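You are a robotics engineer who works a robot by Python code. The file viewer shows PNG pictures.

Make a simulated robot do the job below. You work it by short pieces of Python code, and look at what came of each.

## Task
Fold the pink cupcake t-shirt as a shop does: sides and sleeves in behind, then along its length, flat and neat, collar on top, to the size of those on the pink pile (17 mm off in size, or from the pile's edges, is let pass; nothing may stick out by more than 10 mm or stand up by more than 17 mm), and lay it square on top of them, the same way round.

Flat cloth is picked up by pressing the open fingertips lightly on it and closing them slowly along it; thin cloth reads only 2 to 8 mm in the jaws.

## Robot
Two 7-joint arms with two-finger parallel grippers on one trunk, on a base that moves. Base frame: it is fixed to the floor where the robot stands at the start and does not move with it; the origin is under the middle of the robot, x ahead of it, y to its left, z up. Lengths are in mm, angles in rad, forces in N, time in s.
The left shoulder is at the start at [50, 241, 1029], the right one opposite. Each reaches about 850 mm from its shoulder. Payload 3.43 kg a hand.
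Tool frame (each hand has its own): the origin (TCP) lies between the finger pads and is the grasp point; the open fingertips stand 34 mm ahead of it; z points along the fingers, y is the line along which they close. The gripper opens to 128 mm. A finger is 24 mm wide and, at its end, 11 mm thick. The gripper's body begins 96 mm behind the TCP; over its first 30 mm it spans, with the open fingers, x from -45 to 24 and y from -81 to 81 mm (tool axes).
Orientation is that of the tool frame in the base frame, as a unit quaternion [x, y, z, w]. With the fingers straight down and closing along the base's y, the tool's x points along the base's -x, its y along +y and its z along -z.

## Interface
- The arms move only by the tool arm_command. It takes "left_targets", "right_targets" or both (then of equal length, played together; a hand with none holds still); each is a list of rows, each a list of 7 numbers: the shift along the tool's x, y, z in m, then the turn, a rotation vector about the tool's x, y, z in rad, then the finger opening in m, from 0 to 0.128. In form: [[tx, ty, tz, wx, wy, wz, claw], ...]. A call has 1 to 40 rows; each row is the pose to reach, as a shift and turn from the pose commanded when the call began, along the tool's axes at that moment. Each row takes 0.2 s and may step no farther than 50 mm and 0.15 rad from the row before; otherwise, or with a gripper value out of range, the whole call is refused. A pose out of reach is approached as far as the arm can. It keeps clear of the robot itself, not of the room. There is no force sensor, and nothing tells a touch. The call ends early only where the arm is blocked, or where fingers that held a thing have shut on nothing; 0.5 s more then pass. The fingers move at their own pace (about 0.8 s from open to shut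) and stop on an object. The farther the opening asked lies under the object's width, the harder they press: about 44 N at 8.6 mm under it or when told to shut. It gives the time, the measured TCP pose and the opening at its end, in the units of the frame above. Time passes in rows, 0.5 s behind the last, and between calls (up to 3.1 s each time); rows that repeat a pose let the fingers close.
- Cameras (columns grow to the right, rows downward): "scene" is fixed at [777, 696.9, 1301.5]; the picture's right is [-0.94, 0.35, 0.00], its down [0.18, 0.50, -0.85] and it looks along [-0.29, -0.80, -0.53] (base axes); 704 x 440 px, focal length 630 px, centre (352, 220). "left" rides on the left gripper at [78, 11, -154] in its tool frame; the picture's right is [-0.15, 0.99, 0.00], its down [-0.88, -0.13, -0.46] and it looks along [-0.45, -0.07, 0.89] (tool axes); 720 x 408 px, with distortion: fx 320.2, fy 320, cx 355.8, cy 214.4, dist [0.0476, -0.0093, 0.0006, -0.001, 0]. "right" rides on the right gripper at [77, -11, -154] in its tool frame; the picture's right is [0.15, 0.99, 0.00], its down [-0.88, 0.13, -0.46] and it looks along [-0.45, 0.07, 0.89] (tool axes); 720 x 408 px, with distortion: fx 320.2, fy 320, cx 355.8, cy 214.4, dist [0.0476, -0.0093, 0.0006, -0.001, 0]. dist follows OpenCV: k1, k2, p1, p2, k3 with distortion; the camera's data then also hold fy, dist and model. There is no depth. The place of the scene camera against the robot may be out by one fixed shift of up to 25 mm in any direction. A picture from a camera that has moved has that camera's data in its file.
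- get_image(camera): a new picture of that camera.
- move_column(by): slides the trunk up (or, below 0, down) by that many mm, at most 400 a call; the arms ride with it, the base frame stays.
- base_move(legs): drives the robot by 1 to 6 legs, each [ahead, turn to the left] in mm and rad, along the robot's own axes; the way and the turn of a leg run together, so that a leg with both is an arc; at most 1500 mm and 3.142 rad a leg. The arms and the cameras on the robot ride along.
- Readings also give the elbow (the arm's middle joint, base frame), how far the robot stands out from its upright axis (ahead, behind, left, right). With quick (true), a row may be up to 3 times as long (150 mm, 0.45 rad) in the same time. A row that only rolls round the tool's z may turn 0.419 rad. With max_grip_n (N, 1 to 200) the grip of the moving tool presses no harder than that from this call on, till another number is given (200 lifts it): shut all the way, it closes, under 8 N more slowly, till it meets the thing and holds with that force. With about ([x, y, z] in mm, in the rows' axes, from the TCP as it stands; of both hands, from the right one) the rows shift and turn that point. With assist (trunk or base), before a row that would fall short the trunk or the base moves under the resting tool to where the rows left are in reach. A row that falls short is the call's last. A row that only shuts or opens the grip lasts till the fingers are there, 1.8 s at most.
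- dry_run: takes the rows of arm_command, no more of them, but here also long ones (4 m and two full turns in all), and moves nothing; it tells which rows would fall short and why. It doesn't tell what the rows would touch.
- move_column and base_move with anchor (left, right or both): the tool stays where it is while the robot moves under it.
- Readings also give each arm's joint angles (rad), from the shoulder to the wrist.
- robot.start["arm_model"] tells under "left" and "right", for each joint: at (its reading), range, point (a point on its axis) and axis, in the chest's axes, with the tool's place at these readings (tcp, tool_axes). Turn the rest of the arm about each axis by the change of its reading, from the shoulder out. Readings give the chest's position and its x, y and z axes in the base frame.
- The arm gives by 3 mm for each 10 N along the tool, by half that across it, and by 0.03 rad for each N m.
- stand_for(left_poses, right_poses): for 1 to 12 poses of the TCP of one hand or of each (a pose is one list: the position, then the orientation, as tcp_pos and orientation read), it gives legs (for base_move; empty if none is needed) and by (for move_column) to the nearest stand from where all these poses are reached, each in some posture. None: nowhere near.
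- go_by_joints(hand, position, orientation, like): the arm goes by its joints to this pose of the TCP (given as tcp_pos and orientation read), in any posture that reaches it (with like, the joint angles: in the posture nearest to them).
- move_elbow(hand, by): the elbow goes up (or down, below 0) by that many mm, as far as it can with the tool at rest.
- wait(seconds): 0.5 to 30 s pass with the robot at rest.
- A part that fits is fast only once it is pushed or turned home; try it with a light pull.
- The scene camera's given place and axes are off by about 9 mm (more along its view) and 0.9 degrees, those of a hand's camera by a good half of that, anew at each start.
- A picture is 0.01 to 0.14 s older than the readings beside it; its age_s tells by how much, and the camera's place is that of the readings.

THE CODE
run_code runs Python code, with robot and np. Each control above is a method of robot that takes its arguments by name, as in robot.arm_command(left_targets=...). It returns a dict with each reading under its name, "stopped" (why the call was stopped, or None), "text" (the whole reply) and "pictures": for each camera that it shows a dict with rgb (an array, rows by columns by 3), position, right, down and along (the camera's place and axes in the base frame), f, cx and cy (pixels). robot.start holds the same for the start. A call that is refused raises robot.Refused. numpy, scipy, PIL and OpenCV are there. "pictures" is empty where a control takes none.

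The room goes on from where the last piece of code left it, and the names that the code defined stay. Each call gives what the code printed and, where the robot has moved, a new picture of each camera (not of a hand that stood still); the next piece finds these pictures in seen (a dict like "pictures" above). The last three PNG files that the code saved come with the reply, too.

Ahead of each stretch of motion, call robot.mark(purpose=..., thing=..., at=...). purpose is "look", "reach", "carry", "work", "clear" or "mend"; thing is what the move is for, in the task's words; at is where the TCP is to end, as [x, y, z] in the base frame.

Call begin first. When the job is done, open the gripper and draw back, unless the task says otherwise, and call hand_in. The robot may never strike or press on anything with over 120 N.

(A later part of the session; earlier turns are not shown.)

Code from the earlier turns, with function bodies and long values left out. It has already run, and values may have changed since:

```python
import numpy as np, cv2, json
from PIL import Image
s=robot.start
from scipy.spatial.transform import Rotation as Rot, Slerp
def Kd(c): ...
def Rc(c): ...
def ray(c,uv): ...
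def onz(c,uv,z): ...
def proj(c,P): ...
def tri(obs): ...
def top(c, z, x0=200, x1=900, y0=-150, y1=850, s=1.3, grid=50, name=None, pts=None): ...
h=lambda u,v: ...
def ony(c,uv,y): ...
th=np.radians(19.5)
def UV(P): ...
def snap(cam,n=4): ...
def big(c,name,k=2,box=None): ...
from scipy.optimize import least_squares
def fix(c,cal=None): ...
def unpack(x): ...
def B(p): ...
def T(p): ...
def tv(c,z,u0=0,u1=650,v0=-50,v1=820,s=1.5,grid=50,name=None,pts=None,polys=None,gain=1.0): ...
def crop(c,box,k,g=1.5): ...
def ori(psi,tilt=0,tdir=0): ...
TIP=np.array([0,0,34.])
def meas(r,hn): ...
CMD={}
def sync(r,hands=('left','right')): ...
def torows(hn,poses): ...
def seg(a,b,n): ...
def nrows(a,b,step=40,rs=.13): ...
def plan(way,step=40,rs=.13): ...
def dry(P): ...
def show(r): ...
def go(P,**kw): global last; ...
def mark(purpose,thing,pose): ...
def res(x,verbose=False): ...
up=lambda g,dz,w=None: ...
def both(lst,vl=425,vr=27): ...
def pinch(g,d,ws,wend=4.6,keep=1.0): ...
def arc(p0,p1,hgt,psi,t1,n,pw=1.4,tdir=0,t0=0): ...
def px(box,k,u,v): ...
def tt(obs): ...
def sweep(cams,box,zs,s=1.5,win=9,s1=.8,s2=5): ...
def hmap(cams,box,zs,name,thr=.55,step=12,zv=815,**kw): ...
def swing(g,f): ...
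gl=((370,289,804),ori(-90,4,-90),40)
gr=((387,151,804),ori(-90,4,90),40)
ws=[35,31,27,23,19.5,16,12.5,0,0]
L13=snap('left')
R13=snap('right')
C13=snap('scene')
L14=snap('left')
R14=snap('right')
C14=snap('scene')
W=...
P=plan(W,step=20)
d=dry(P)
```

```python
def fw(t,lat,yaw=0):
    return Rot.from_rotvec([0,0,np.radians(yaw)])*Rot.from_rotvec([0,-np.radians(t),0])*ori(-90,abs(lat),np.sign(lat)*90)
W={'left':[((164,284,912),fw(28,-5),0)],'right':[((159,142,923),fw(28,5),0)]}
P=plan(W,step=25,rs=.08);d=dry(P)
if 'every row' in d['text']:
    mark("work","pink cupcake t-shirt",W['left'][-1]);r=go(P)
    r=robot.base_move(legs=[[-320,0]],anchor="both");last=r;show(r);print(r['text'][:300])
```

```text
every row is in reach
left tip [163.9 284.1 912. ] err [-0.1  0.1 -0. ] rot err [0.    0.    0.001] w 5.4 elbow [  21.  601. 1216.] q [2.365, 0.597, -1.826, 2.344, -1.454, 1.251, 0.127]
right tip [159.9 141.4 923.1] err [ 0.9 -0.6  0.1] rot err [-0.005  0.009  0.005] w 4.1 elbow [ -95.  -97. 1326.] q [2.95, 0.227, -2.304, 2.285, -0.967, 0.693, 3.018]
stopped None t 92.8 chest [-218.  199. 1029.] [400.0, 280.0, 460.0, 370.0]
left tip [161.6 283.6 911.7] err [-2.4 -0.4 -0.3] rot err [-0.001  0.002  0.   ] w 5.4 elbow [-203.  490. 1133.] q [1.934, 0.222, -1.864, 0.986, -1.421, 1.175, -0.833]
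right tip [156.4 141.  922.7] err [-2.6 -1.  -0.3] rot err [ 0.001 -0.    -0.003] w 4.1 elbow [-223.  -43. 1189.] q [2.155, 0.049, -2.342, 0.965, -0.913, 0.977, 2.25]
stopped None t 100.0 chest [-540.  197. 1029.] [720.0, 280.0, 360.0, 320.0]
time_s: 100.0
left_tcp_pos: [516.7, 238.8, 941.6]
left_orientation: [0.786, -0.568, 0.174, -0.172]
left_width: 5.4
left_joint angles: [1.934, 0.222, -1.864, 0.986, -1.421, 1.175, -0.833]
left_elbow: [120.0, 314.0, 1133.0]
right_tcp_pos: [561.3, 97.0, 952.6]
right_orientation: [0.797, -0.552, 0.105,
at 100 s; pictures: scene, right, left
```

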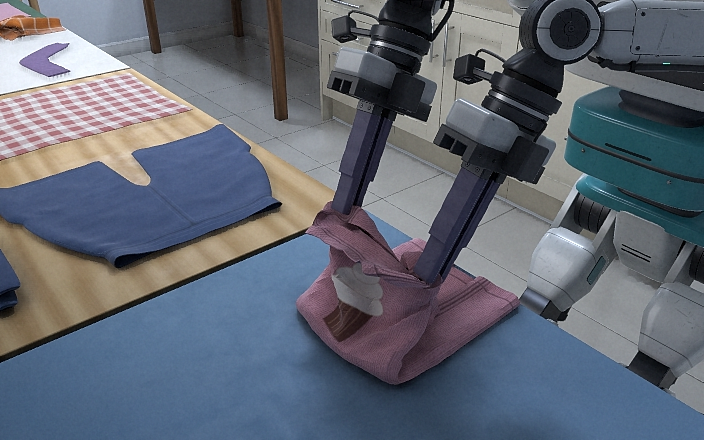

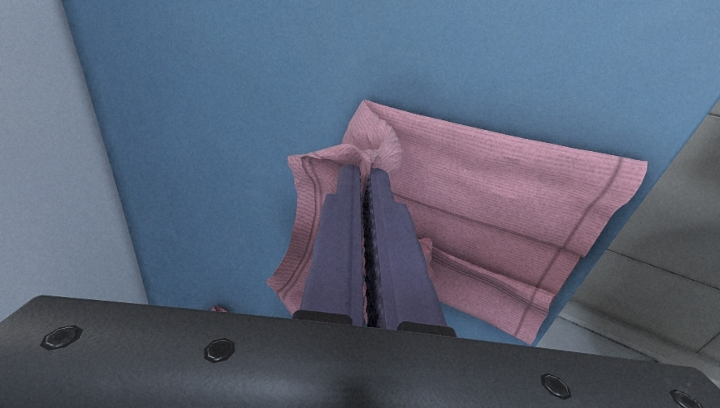

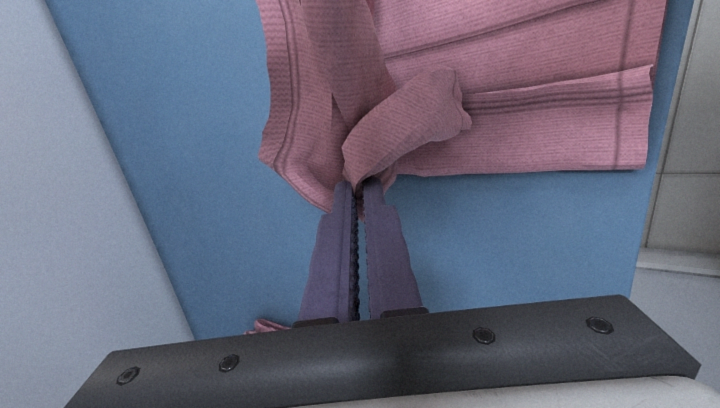

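```python
sync(last);CMD['left']=CMD['left'][:2]+(0,);CMD['right']=CMD['right'][:2]+(0,)
L16=snap('left');R16=snap('right');C16=snap('scene')
Image.fromarray(crop(L16,(230,0,530,230),5,1.3)).save('a.png');Image.fromarray(crop(R16,(250,80,560,340),4,1.3)).save('b.png');Image.fromarray(crop(C16,(280,180,540,400),5,1.5)).save('c.png')
print(T(fix(L16)['position']),T(fix(R16)['position']))
print(tt([(L16,(470,122)),(R16,(430,240))]))
```

```text
[  62.07327731  215.897102   1080.97191856] [  88.7076671    54.82098631 1077.52079255]
(array([127.7, 266.6, 756.9]), [[-4.8, 1.1], [3.8, 0.8]])
at 101 s; pictures: a.png, b.png, c.png
```

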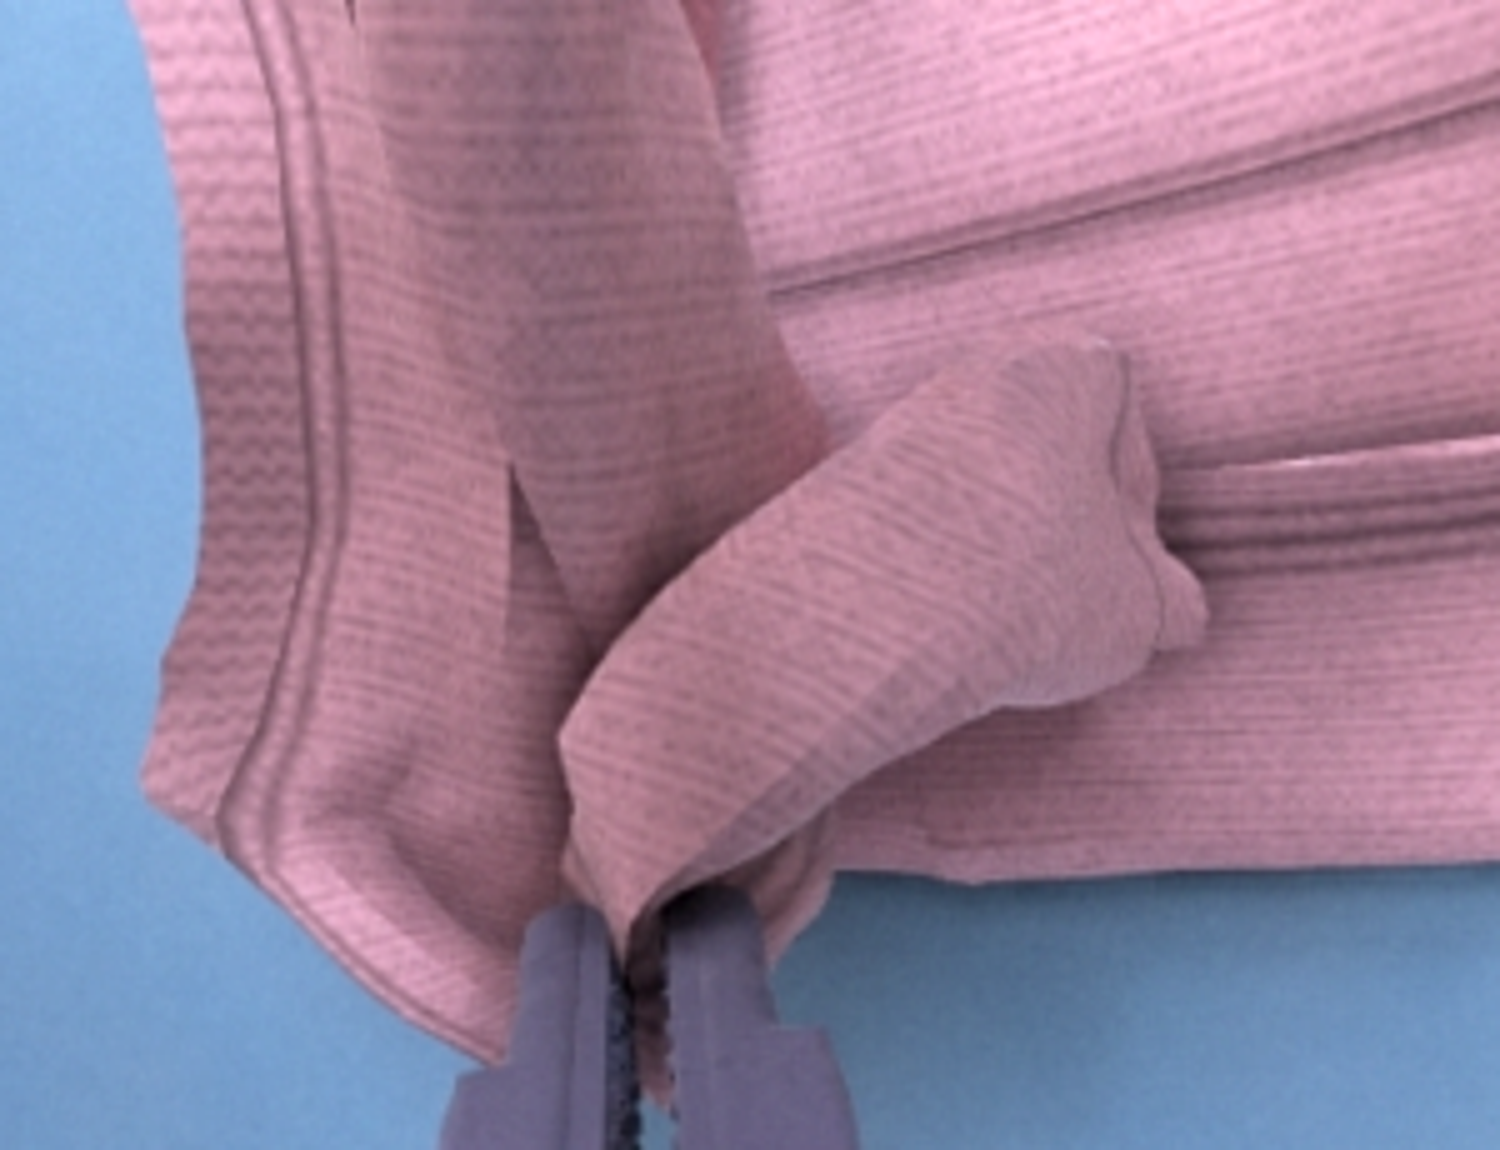

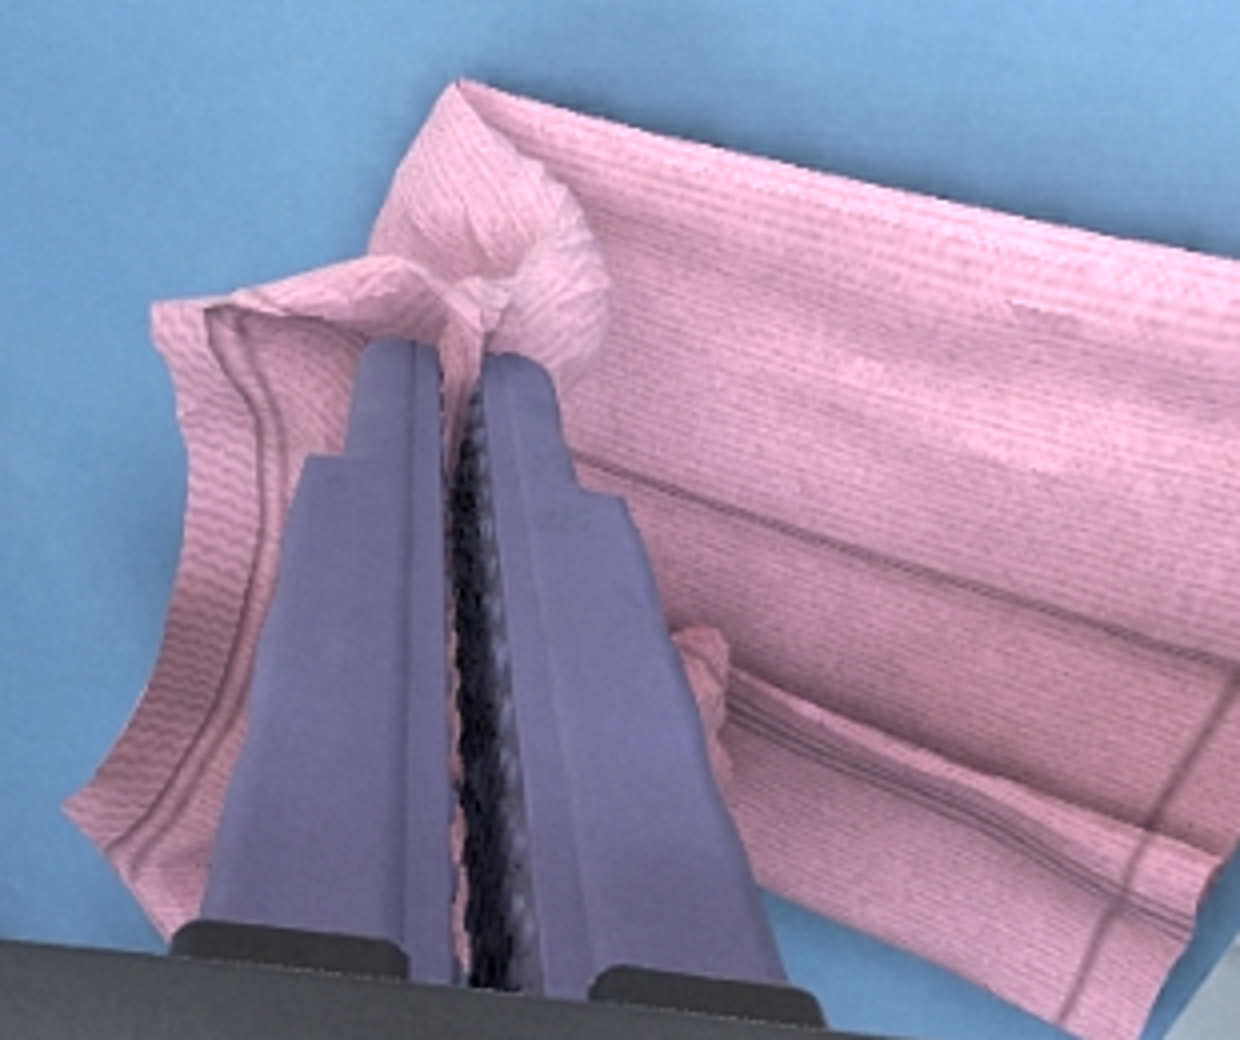

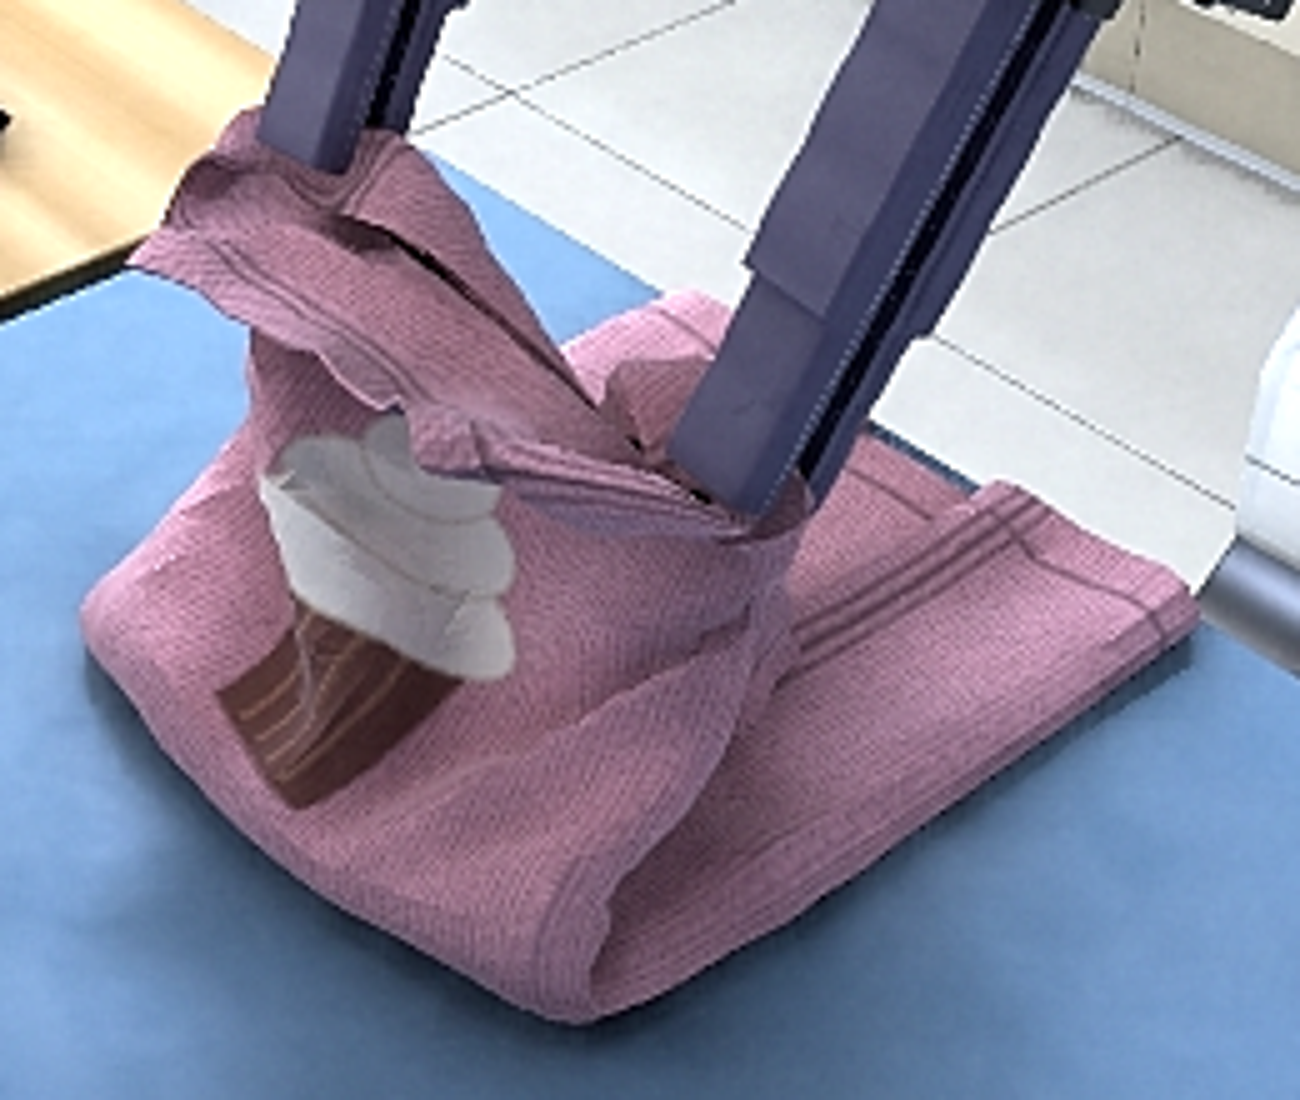

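```python
for a_ in [(452,68),(456,72),(461,98),(471,122)]:
    for b_ in [(429,237),(431,246),(432,272)]:
        print(a_,b_,tt([(L16,a_),(R16,b_)]))
for z in (820,850,880):print(z,T(onz(fix(L16),[(452,68),(471,122),(432,140)],z)).round())
W={'left':[((120,280,868),fw(50,-5),0),((82,279,830),fw(72,-5),0)],'right':[((112,138,872),fw(50,5),0),((74,139,830),fw(72,5),0)]}
dry(plan(W));
```

```text
(452, 68) (429, 237) (array([122.8, 217.1, 828.4]), [[-1.8, 0.6], [1.4, 0.2]])
(452, 68) (431, 246) (array([118.4, 216.9, 841.5]), [[0.2, -0.0], [-0.1, -0.0]])
(452, 68) (432, 272) (array([108.8, 216.5, 875.2]), [[3.2, -1.1], [-2.3, -0.4]])
(456, 72) (429, 237) (array([122.5, 220.4, 823.1]), [[-3.3, 1.1], [2.6, 0.4]])
(456, 72) (431, 246) (array([118. , 220. , 836.6]), [[-1.3, 0.5], [1.0, 0.2]])
(456, 72) (432, 272) (array([108.3, 219.1, 871.4]), [[1.7, -0.5], [-1.2, -0.2]])
(461, 98) (429, 237) (array([126.6, 241.2, 791.1]), [[-3.5, 1.0], [2.7, 0.5]])
(461, 98) (431, 246) (array([121.3, 239.5, 808. ]), [[-1.4, 0.5], [1.2, 0.2]])
(461, 98) (432, 272) (array([110.2, 235.5, 850.8]), [[1.5, -0.4], [-1.0, -0.2]])
(471, 122) (429, 237) (array([129.6, 267.9, 749.4]), [[-6.2, 1.3], [4.8, 1.0]])
(471, 122) (431, 246) (array([123.5, 264.4, 770.9]), [[-4.2, 1.0], [3.2, 0.6]])
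(471, 122) (432, 272) (array([110.7, 255.7, 824.7]), [[-1.3, 0.4], [1.0, 0.2]])
820 [[124. 217. 820.]
 [111. 256. 820.]
 [141. 268. 820.]]
850 [[117. 217. 850.]
 [105. 252. 850.]
 [132. 262. 850.]]
880 [[109. 217. 880.]
 [100. 247. 880.]
 [123. 256. 880.]]
right hand would fall short: row 5, 6 (row 5: joint 5, 7 at its end (1 is at the shoulder); short by 6.0 mm and 0.035 rad; another posture of the arm reaches the last pose; with assist the robot looks for a place from which the rows are in reach)
at 101 s; pictures: scene
```

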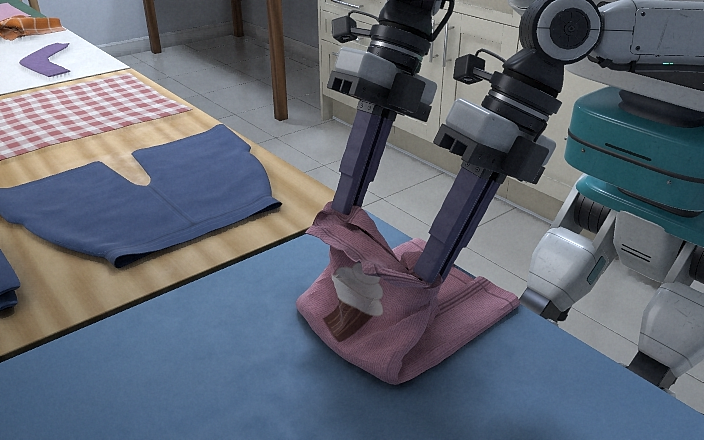

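```python
AM=s['arm_model']
def fk(hn,q):
    m=AM[hn];R=np.eye(3);t=np.zeros(3);pts=[]
    for i in range(7):
        p=np.array(m['point'][i]);pts.append(R@p+t)
        a=np.array(m['axis'][i]);Ri=Rot.from_rotvec(a/np.linalg.norm(a)*(q[i]-m['at'][i])).as_matrix()
        t=t+R@(p-Ri@p);R=R@Ri
    return R@np.array(m['tcp'])+t,R@np.array(m['tool_axes']).T,np.array(pts)
def stand_of(r):
    ax=np.array(r['chest axes']);return T(r['chest position']),np.degrees(np.arctan2(ax[0,1],ax[0,0])-th)
def fkT(hn,q,st):
    p,R,pts=fk(hn,q);H=Rot.from_rotvec([0,0,np.radians(st[1])]).as_matrix()
    R=H@R;return st[0]+H@p+R@TIP,R,st[0]+pts@H.T
def ik(hn,g,st,q0,wq=.02):
    rg=np.array(AM[hn]['range']);q0=np.clip(q0,rg[:,0]+.011,rg[:,1]-.011);Rg=g[1].as_matrix()
    def f(q):
        p,R,_=fkT(hn,q,st);return np.r_[(p-g[0])/100,Rot.from_matrix(R@Rg.T).as_rotvec()*2,wq*(q-q0)]
    so=least_squares(f,q0,bounds=(rg[:,0]+.01,rg[:,1]-.01),max_nfev=60);e=so.fun
    return so.x,np.linalg.norm(e[:3])*100,np.linalg.norm(e[3:6])/2
st=stand_of(last);print(st)
for hn in('left','right'):
    p,R,pts=fkT(hn,last[hn+'_joint angles'],st);print(hn,p.round(1),meas(last,hn)[0].round(1),pts[3].round(),T(last[hn+'_elbow']).round())
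rng=np.random.default_rng(0)
def family(hn,g,st,n=25):
    rg=np.array(AM[hn]['range']);out=[]
    for i in range(n):
        q,ep,er=ik(hn,g,st,rng.uniform(rg[:,0],rg[:,1]),.003)
        if ep<2 and er<.01:out.append((q,fkT(hn,q,st)[2][3]))
    for q,e in sorted(out,key=lambda x:-x[1][2]):print('  ',q.round(2),e.round())
for t in (50,70):
    print('right',t);family('right',((74,139,830),fw(t,5)),st)
```

```text
(array([-540.17704174,  197.43964539, 1029.3       ]), np.float64(0.2794691150987665))
left [161.4 283.5 911.5] [161.6 283.6 911.7] [-203.  490. 1133.] [-203.  490. 1133.]
right [156.6 140.9 922.3] [156.4 141.  922.7] [-222.  -43. 1189.] [-223.  -43. 1189.]
right 50
   [ 2.11  0.29 -2.29  1.88 -2.28  0.89 -2.75] [-223. -116. 1172.]
   [ 1.94  0.4  -2.08  1.88 -2.33  1.04 -2.92] [-212. -147. 1125.]
   [ 1.85  0.44 -1.98  1.88 -2.36  1.11 -2.99] [-209. -158. 1101.]
   [ 1.45  0.51 -1.52  1.88 -2.52  1.35  2.99] [-209. -175.  997.]
   [ 1.3   0.49 -1.34  1.88  0.55 -1.43 -0.27] [-215. -170.  957.]
   [ 0.95  0.33 -0.92  1.88 -2.83  1.58  2.54] [-240. -129.  865.]
   [ 0.7   0.08 -0.61  1.88  0.04 -1.65 -0.95] [-276.  -57.  803.]
   [ 0.49 -0.39 -0.23  1.88  2.78  1.56  1.66] [-338.   80.  787.]
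   [ 0.58 -0.13 -0.42  1.88 -0.16 -1.63 -1.21] [-306.    7.  783.]
right 70
   [ 1.85  0.32 -2.25  1.99  0.26 -1.3   0.62] [-198. -126. 1100.]
   [ 1.34  0.52 -1.69  1.99  0.06 -1.38  0.1 ] [-217. -180.  964.]
   [ 1.25  0.53 -1.58  1.99  0.02 -1.38  0.01] [-225. -181.  941.]
   [ 1.02  0.51 -1.34  1.99 -0.07 -1.38 -0.2 ] [-246. -175.  887.]
   [ 1.    0.5  -1.31  1.99 -0.07 -1.38 -0.22] [-249. -174.  882.]
   [ 0.53  0.24 -0.78  1.99 -0.27 -1.28 -0.75] [-322. -104.  774.]
   [ 0.5   0.21 -0.75  1.99  2.85  1.27  2.35] [-329.  -94.  768.]
   [ 0.5   0.21 -0.75  1.99  2.85  1.27  2.35] [-329.  -94.  768.]
   [ 0.5   0.21 -0.75  1.99  2.85  1.27  2.35] [-329.  -94.  768.]
   [ 0.41  0.11 -0.64  1.99  2.81  1.23  2.21] [-350.  -64.  752.]
   [ 0.16 -0.39 -0.29  1.99  2.71  1.01  1.62] [-424.   80.  752.]
   [ 0.16 -0.39 -0.29  1.99 -0.43 -1.01 -1.52] [-424.   80.  752.]
at 101 s; pictures: none, as the robot has not moved
```

```python
def way(tl,tr,mu):
    return {'left':[((165,240,909),fw(28,-2),0),((128,251,880),fw(38,-3),0),((100,270,848),fw(.5*(38+tl),-5),0),((84,279,831),fw(tl,-6),0)],
            'right':[((122,127,875),fw(33,21),0),((92,135,846),fw(42,20),0),((80,139,834),fw(.5*(42+tr),.5*(20+mu)),0),((76,139,830),fw(tr,mu),0)]}
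for a_ in [(62,62,12),(55,55,12),(60,48,12),(62,62,22)]:
    print(a_);dry(plan(way(*a_),step=16,rs=.1))
```

```text
(62, 62, 12)
every row is in reach
(55, 55, 12)
every row is in reach
(60, 48, 12)
every row is in reach
(62, 62, 22)
every row is in reach
at 101 s; pictures: scene
```

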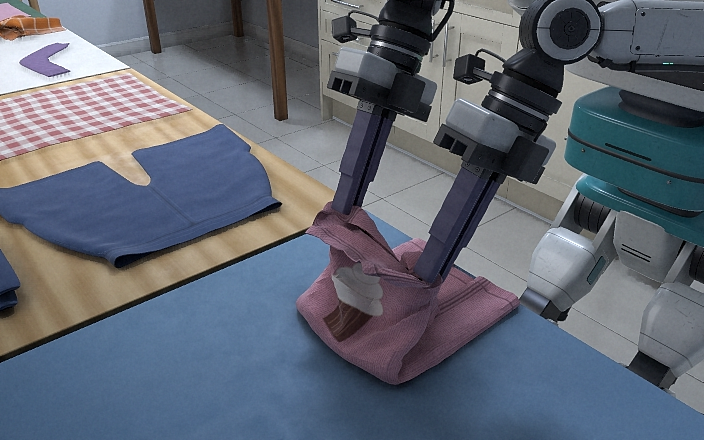

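```python
WW=way(62,62,12)
def look3(tag=None):
    global Ln,Rn,Cn
    Ln=snap('left',3);Rn=snap('right',3);Cn=snap('scene',3)
mark("work","pink cupcake t-shirt",WW['left'][-1])
r=go(plan({k:v[:1] for k,v in WW.items()},step=13,rs=.07));look3()
Image.fromarray(crop(Ln,(200,0,600,260),3,1.3)).save('a.png');Image.fromarray(crop(Rn,(230,40,630,340),3,1.3)).save('b.png');Image.fromarray(crop(Cn,(280,180,540,400),4,1.5)).save('c.png')
```

```text
left tip [165.2 240.2 909.4] err [0.2 0.2 0.4] rot err [-0.004 -0.002 -0.003] w 5.4 elbow [-197.  437. 1129.] q [1.918, 0.051, -1.876, 0.831, -1.431, 1.215, -0.803]
right tip [122.2 127.2 874.8] err [ 0.2  0.2 -0.2] rot err [0.001 0.001 0.   ] w 4.1 elbow [-235. -159. 1166.] q [2.108, 0.436, -2.232, 1.452, -1.185, 0.609, 2.335]
stopped None t 103.3 chest [-540.  198. 1029.] [720.0, 280.0, 310.0, 430.0]
at 104 s; pictures: scene, right, left, a.png, b.png, c.png
```

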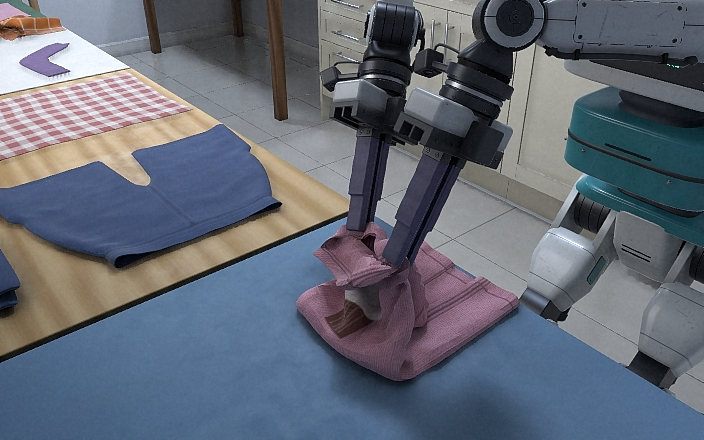

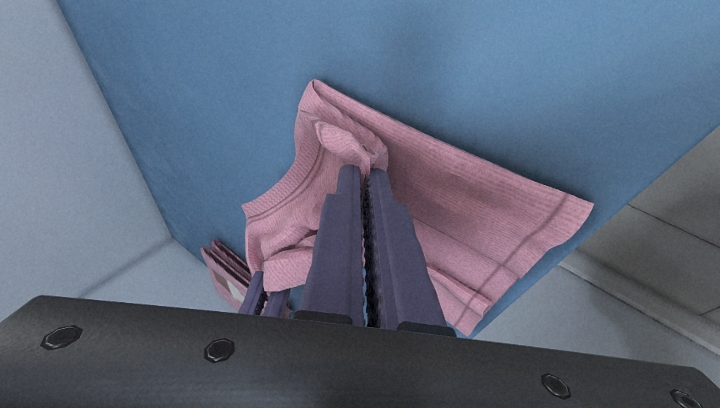

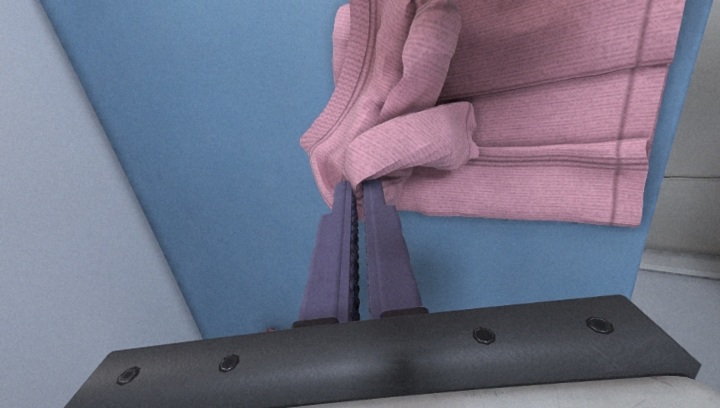

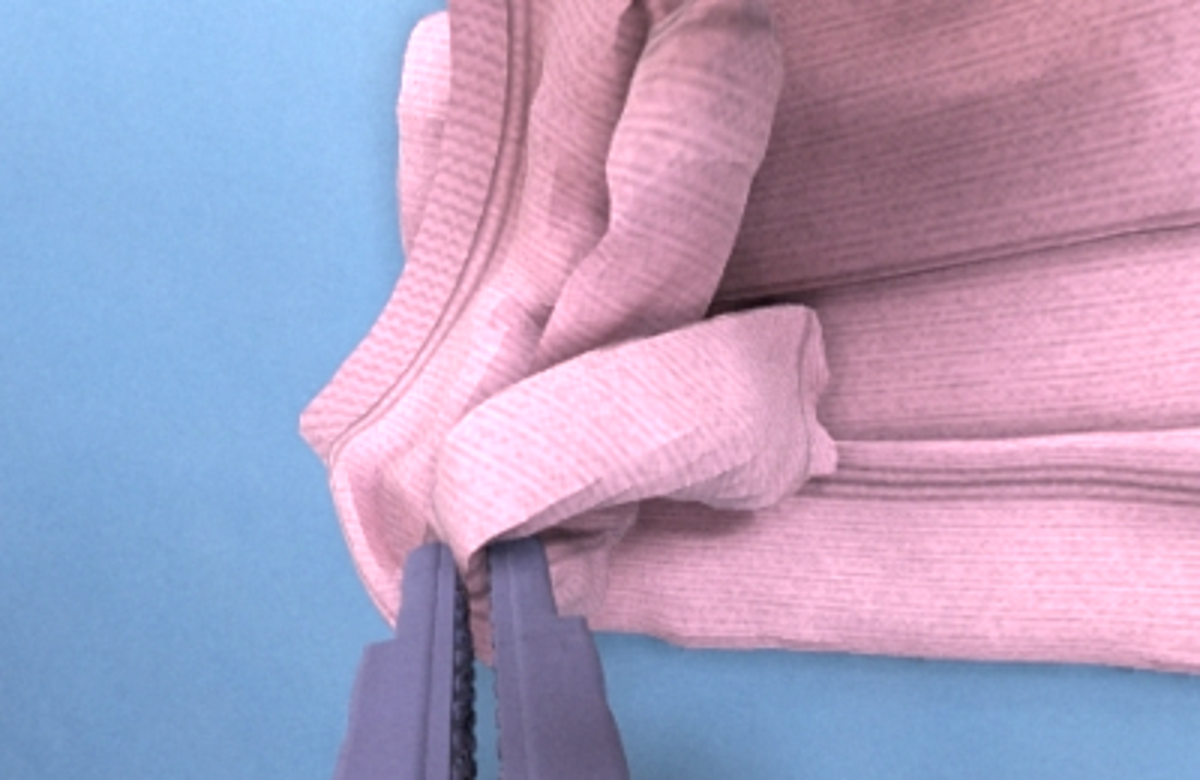

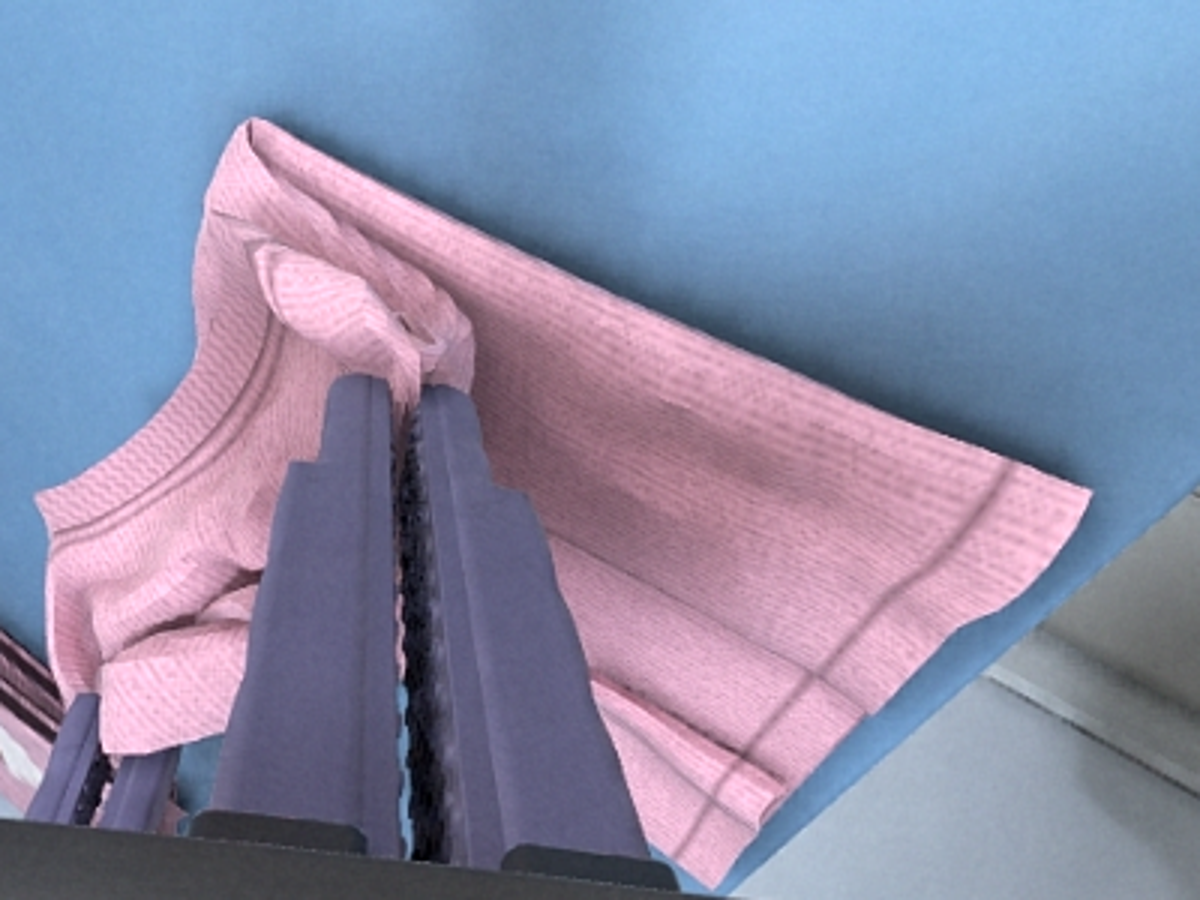

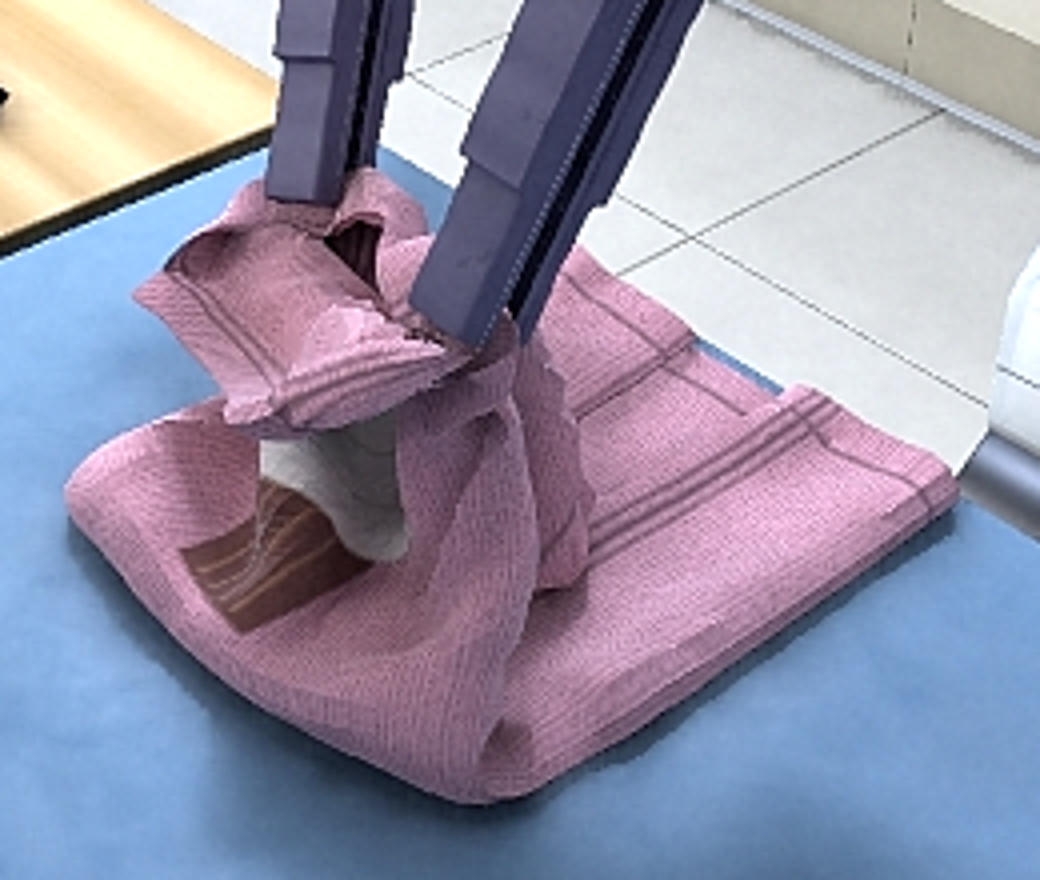

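```python
W={'left':[((168,284,917),fw(25,-5),0)],'right':[((165,143,928),fw(25,5),0)]}
P=plan(W,step=16,rs=.08);d=dry(P)
if 'every row' in d['text']:
    mark("mend","pink cupcake t-shirt",W['left'][-1]);r=go(P)
    r=robot.base_move(legs=[[310,0]],anchor="both");last=r;show(r)
    def resync():
        w={k:CMD[k][2] for k in CMD};sync(last)
        for k in CMD:CMD[k]=CMD[k][:2]+(w[k],)
    resync()
```

```text
every row is in reach
left tip [168.4 283.3 917.8] err [ 0.4 -0.7  0.8] rot err [0.004 0.    0.   ] w 5.4 elbow [-198.  466. 1128.] q [1.911, 0.145, -1.833, 0.803, -1.375, 1.255, -0.942]
right tip [164.2 143.6 928.1] err [-0.8  0.6  0.1] rot err [-0.003 -0.002 -0.   ] w 4.1 elbow [-208.  -33. 1160.] q [2.044, 0.026, -2.166, 0.759, -1.021, 1.154, 2.18]
stopped None t 105.1 chest [-540.  197. 1029.] [720.0, 280.0, 340.0, 310.0]
left tip [164.9 284.  917.8] err [-3.1 -0.   0.8] rot err [-0.004  0.     0.003] w 5.4 elbow [  13.  603. 1205.] q [2.313, 0.611, -1.805, 2.243, -1.408, 1.285, 0.016]
right tip [161.2 143.2 927.6] err [-3.8  0.2 -0.4] rot err [-0.002  0.004 -0.002] w 4.1 elbow [ -66. -123. 1306.] q [2.784, 0.319, -2.22, 2.187, -1.04, 0.855, 3.011]
stopped None t 112.2 chest [-234.  199. 1030.] [410.0, 280.0, 470.0, 390.0]
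at 113 s; pictures: scene, right, left
```

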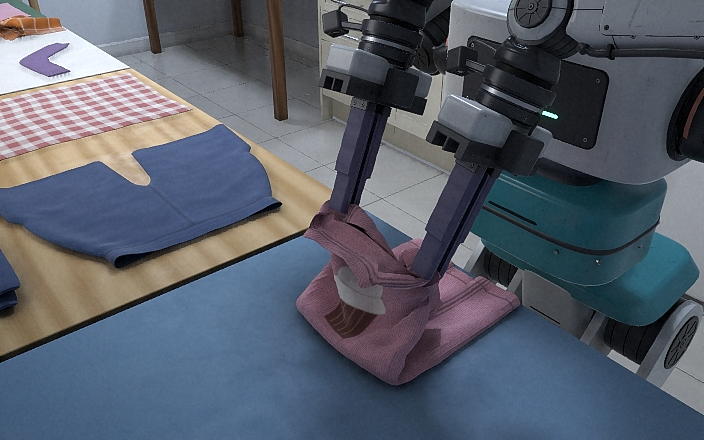

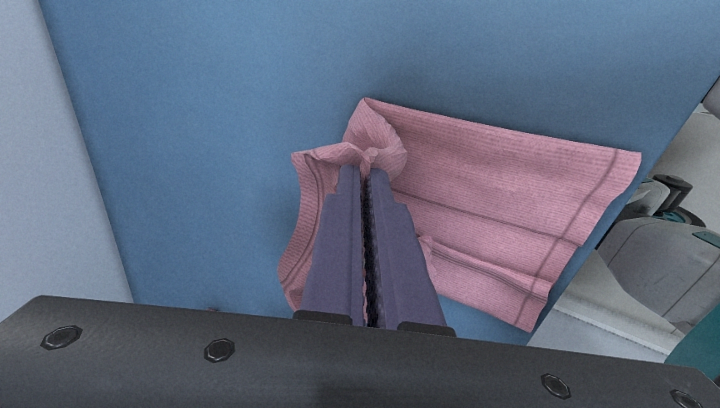

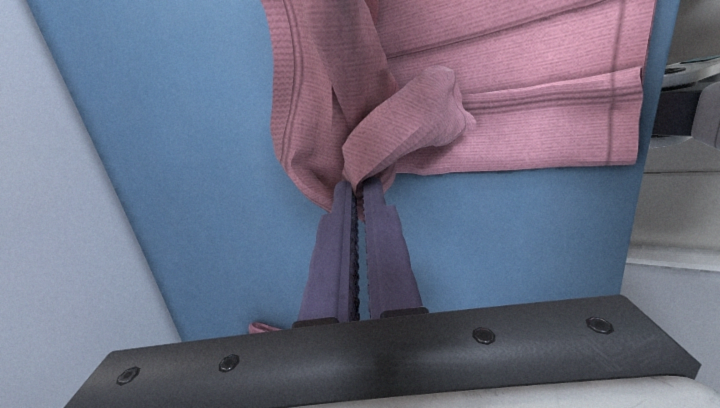

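```python
W={'left':[((205,286,942),fw(14,-4),0),((262,288,930),fw(8,-4),0),((315,290,880),fw(12,-4),0),((346,290,838),fw(18,-4),0),((354,290,815),fw(14,-4),0)],
   'right':[((205,146,955),fw(14,4),0),((270,148,942),fw(8,4),0),((330,149,886),fw(12,4),0),((363,149,840),fw(18,4),0),((371,149,815),fw(14,4),0)]}
P=plan(W,step=[20,20,20,16,9],rs=.09);d=dry(P)
if 'every row' in d['text']:
    mark("mend","pink cupcake t-shirt",W['left'][-1]);r=go(P);look3()
    big(Ln,'a.png');big(Rn,'b.png');Image.fromarray(crop(Cn,(110,220,540,440),3,1.4)).save('c.png')
```

```text
every row is in reach
left tip [354.1 289.1 815.3] err [ 0.1 -0.9  0.3] rot err [-0.     0.003 -0.003] w 5.4 elbow [  98.  536. 1117.] q [1.89, 0.37, -1.913, 1.388, -1.396, 1.216, -0.606]
right tip [371.2 149.  815.3] err [0.2 0.  0.3] rot err [0.001 0.002 0.002] w 4.1 elbow [  98.  -69. 1162.] q [2.053, 0.14, -2.246, 1.234, -1.031, 1.026, 2.435]
stopped None t 117.0 chest [-234.  199. 1030.] [640.0, 280.0, 410.0, 340.0]
at 117 s; pictures: scene, right, left, a.png, b.png, c.png
```

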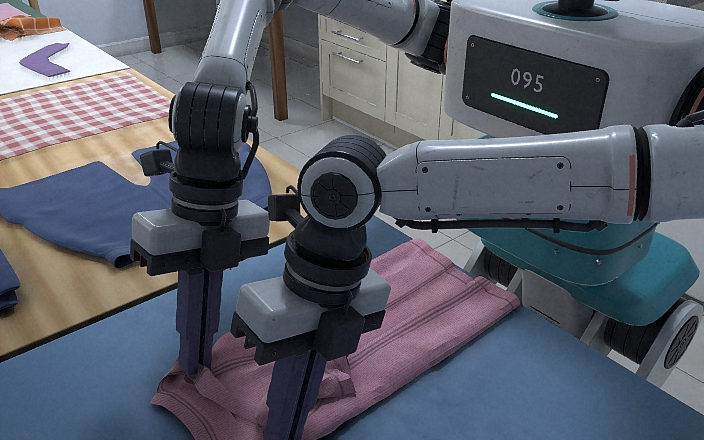

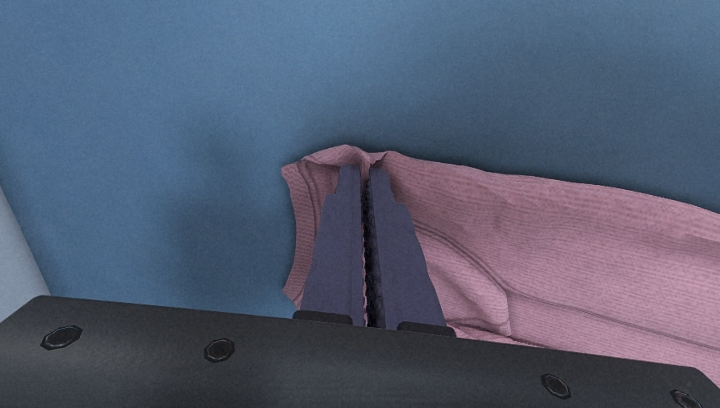

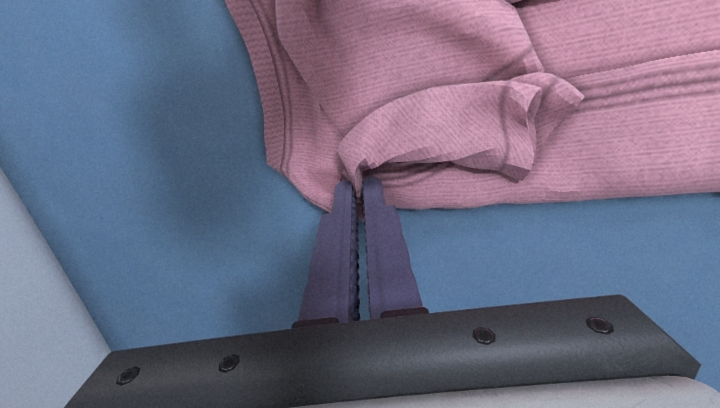

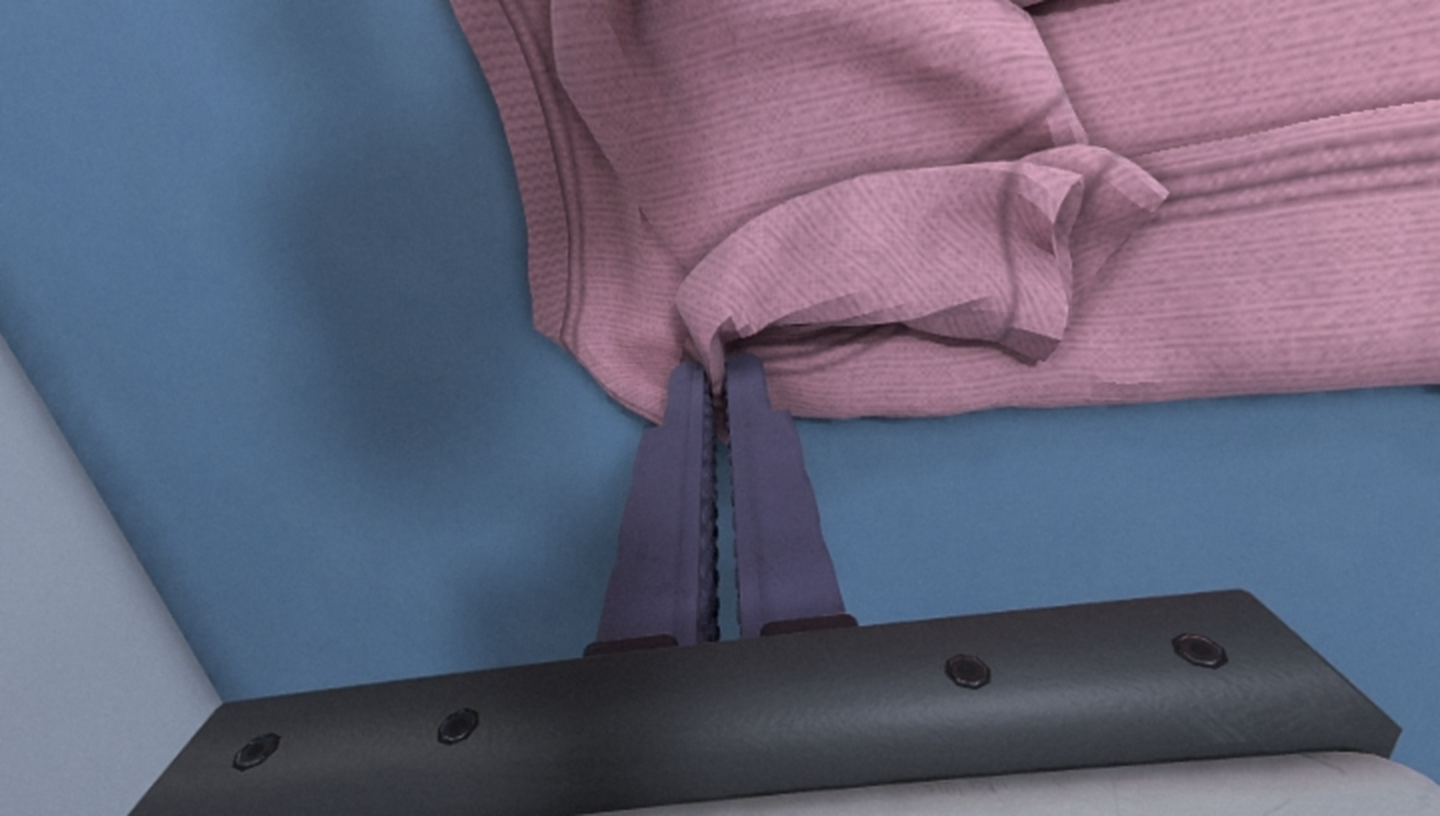

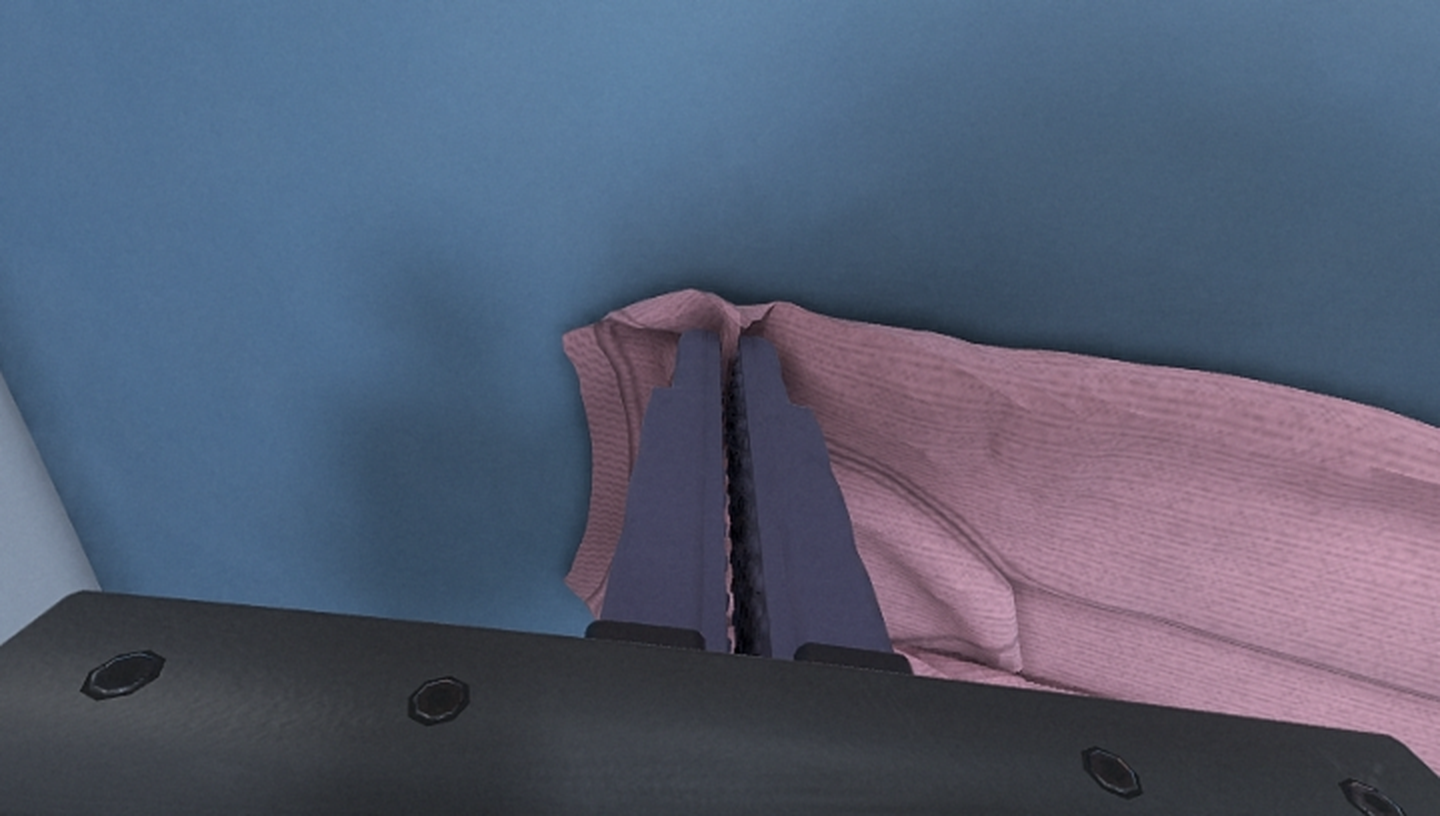

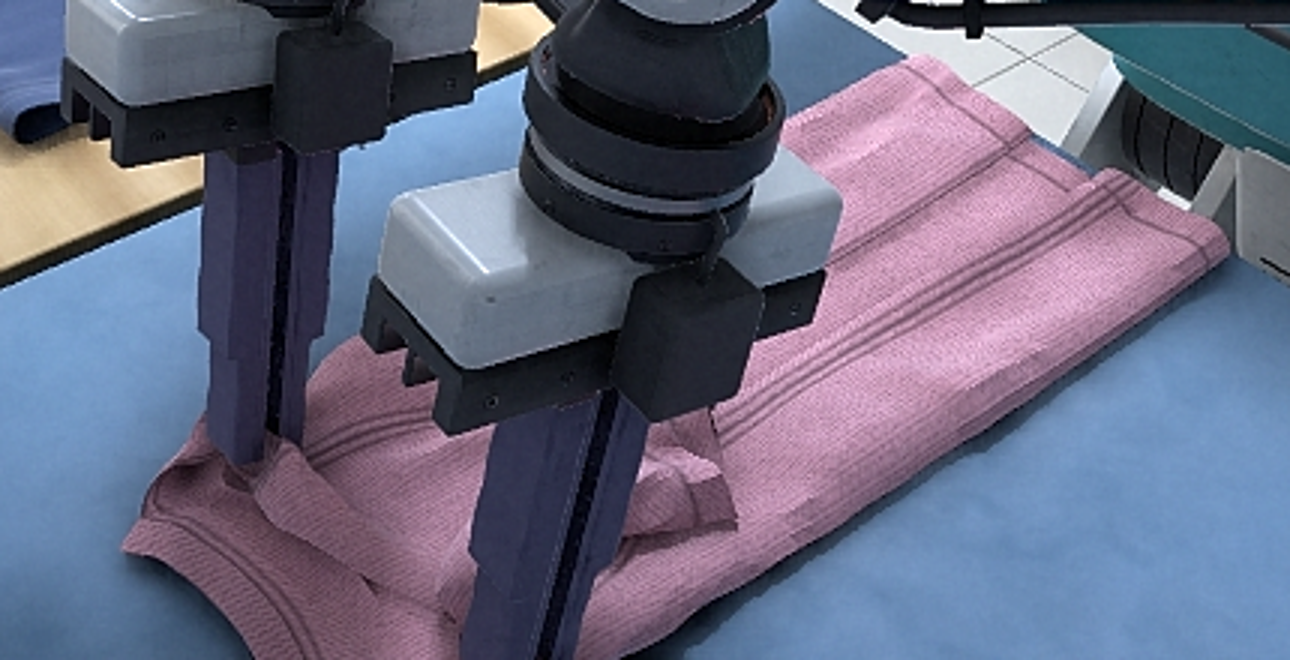

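```python
gl=((354.5,289.5,804.8),fw(0,-4),0);gr=((371.5,149.5,804.6),fw(0,4),0)
P=plan({'left':[gl],'right':[gr]},step=10,rs=.07)
for k,g in(('left',gl),('right',gr)):
    P[k]+=[(np.array(g[0])+[(w-7)/2,0,0],g[1],w) for w in(13,19,25,31,37,42)]
    e=P[k][-1];P[k]+=[e]+seg(e,up(e,45),3)
a={'left':((320,300,915),fw(0,-6),36),'right':((320,135,915),fw(0,6),36)}
for k in P:P[k]+=seg(P[k][-1],a[k],3)
d=dry(P)
if 'every row' in d['text']:
    mark("mend","pink cupcake t-shirt",a['left']);r=go(P);look3()
    tv(Ln,815,180,470,110,330,s=3.5,grid=20,name='a.png');tv(Rn,812,180,470,100,330,s=3.5,grid=20,name='b.png');Image.fromarray(crop(Cn,(110,220,540,440),3,1.4)).save('c.png')
```

```text
every row is in reach
left tip [319.6 300.  915.7] err [-0.4  0.   0.7] rot err [ 0.004 -0.003  0.001] w 37.6 elbow [  91.  520. 1148.] q [1.993, 0.318, -1.805, 1.114, -1.1, 1.593, -0.803]
right tip [319.9 135.3 915. ] err [-0.1  0.3 -0. ] rot err [0.    0.001 0.001] w 35.9 elbow [  84.  -80. 1184.] q [2.129, 0.182, -2.093, 1.063, -0.822, 1.457, 2.285]
stopped None t 121.3 chest [-234.  199. 1029.] [620.0, 280.0, 390.0, 360.0]
at 121 s; pictures: scene, right, left, a.png, b.png, c.png
```

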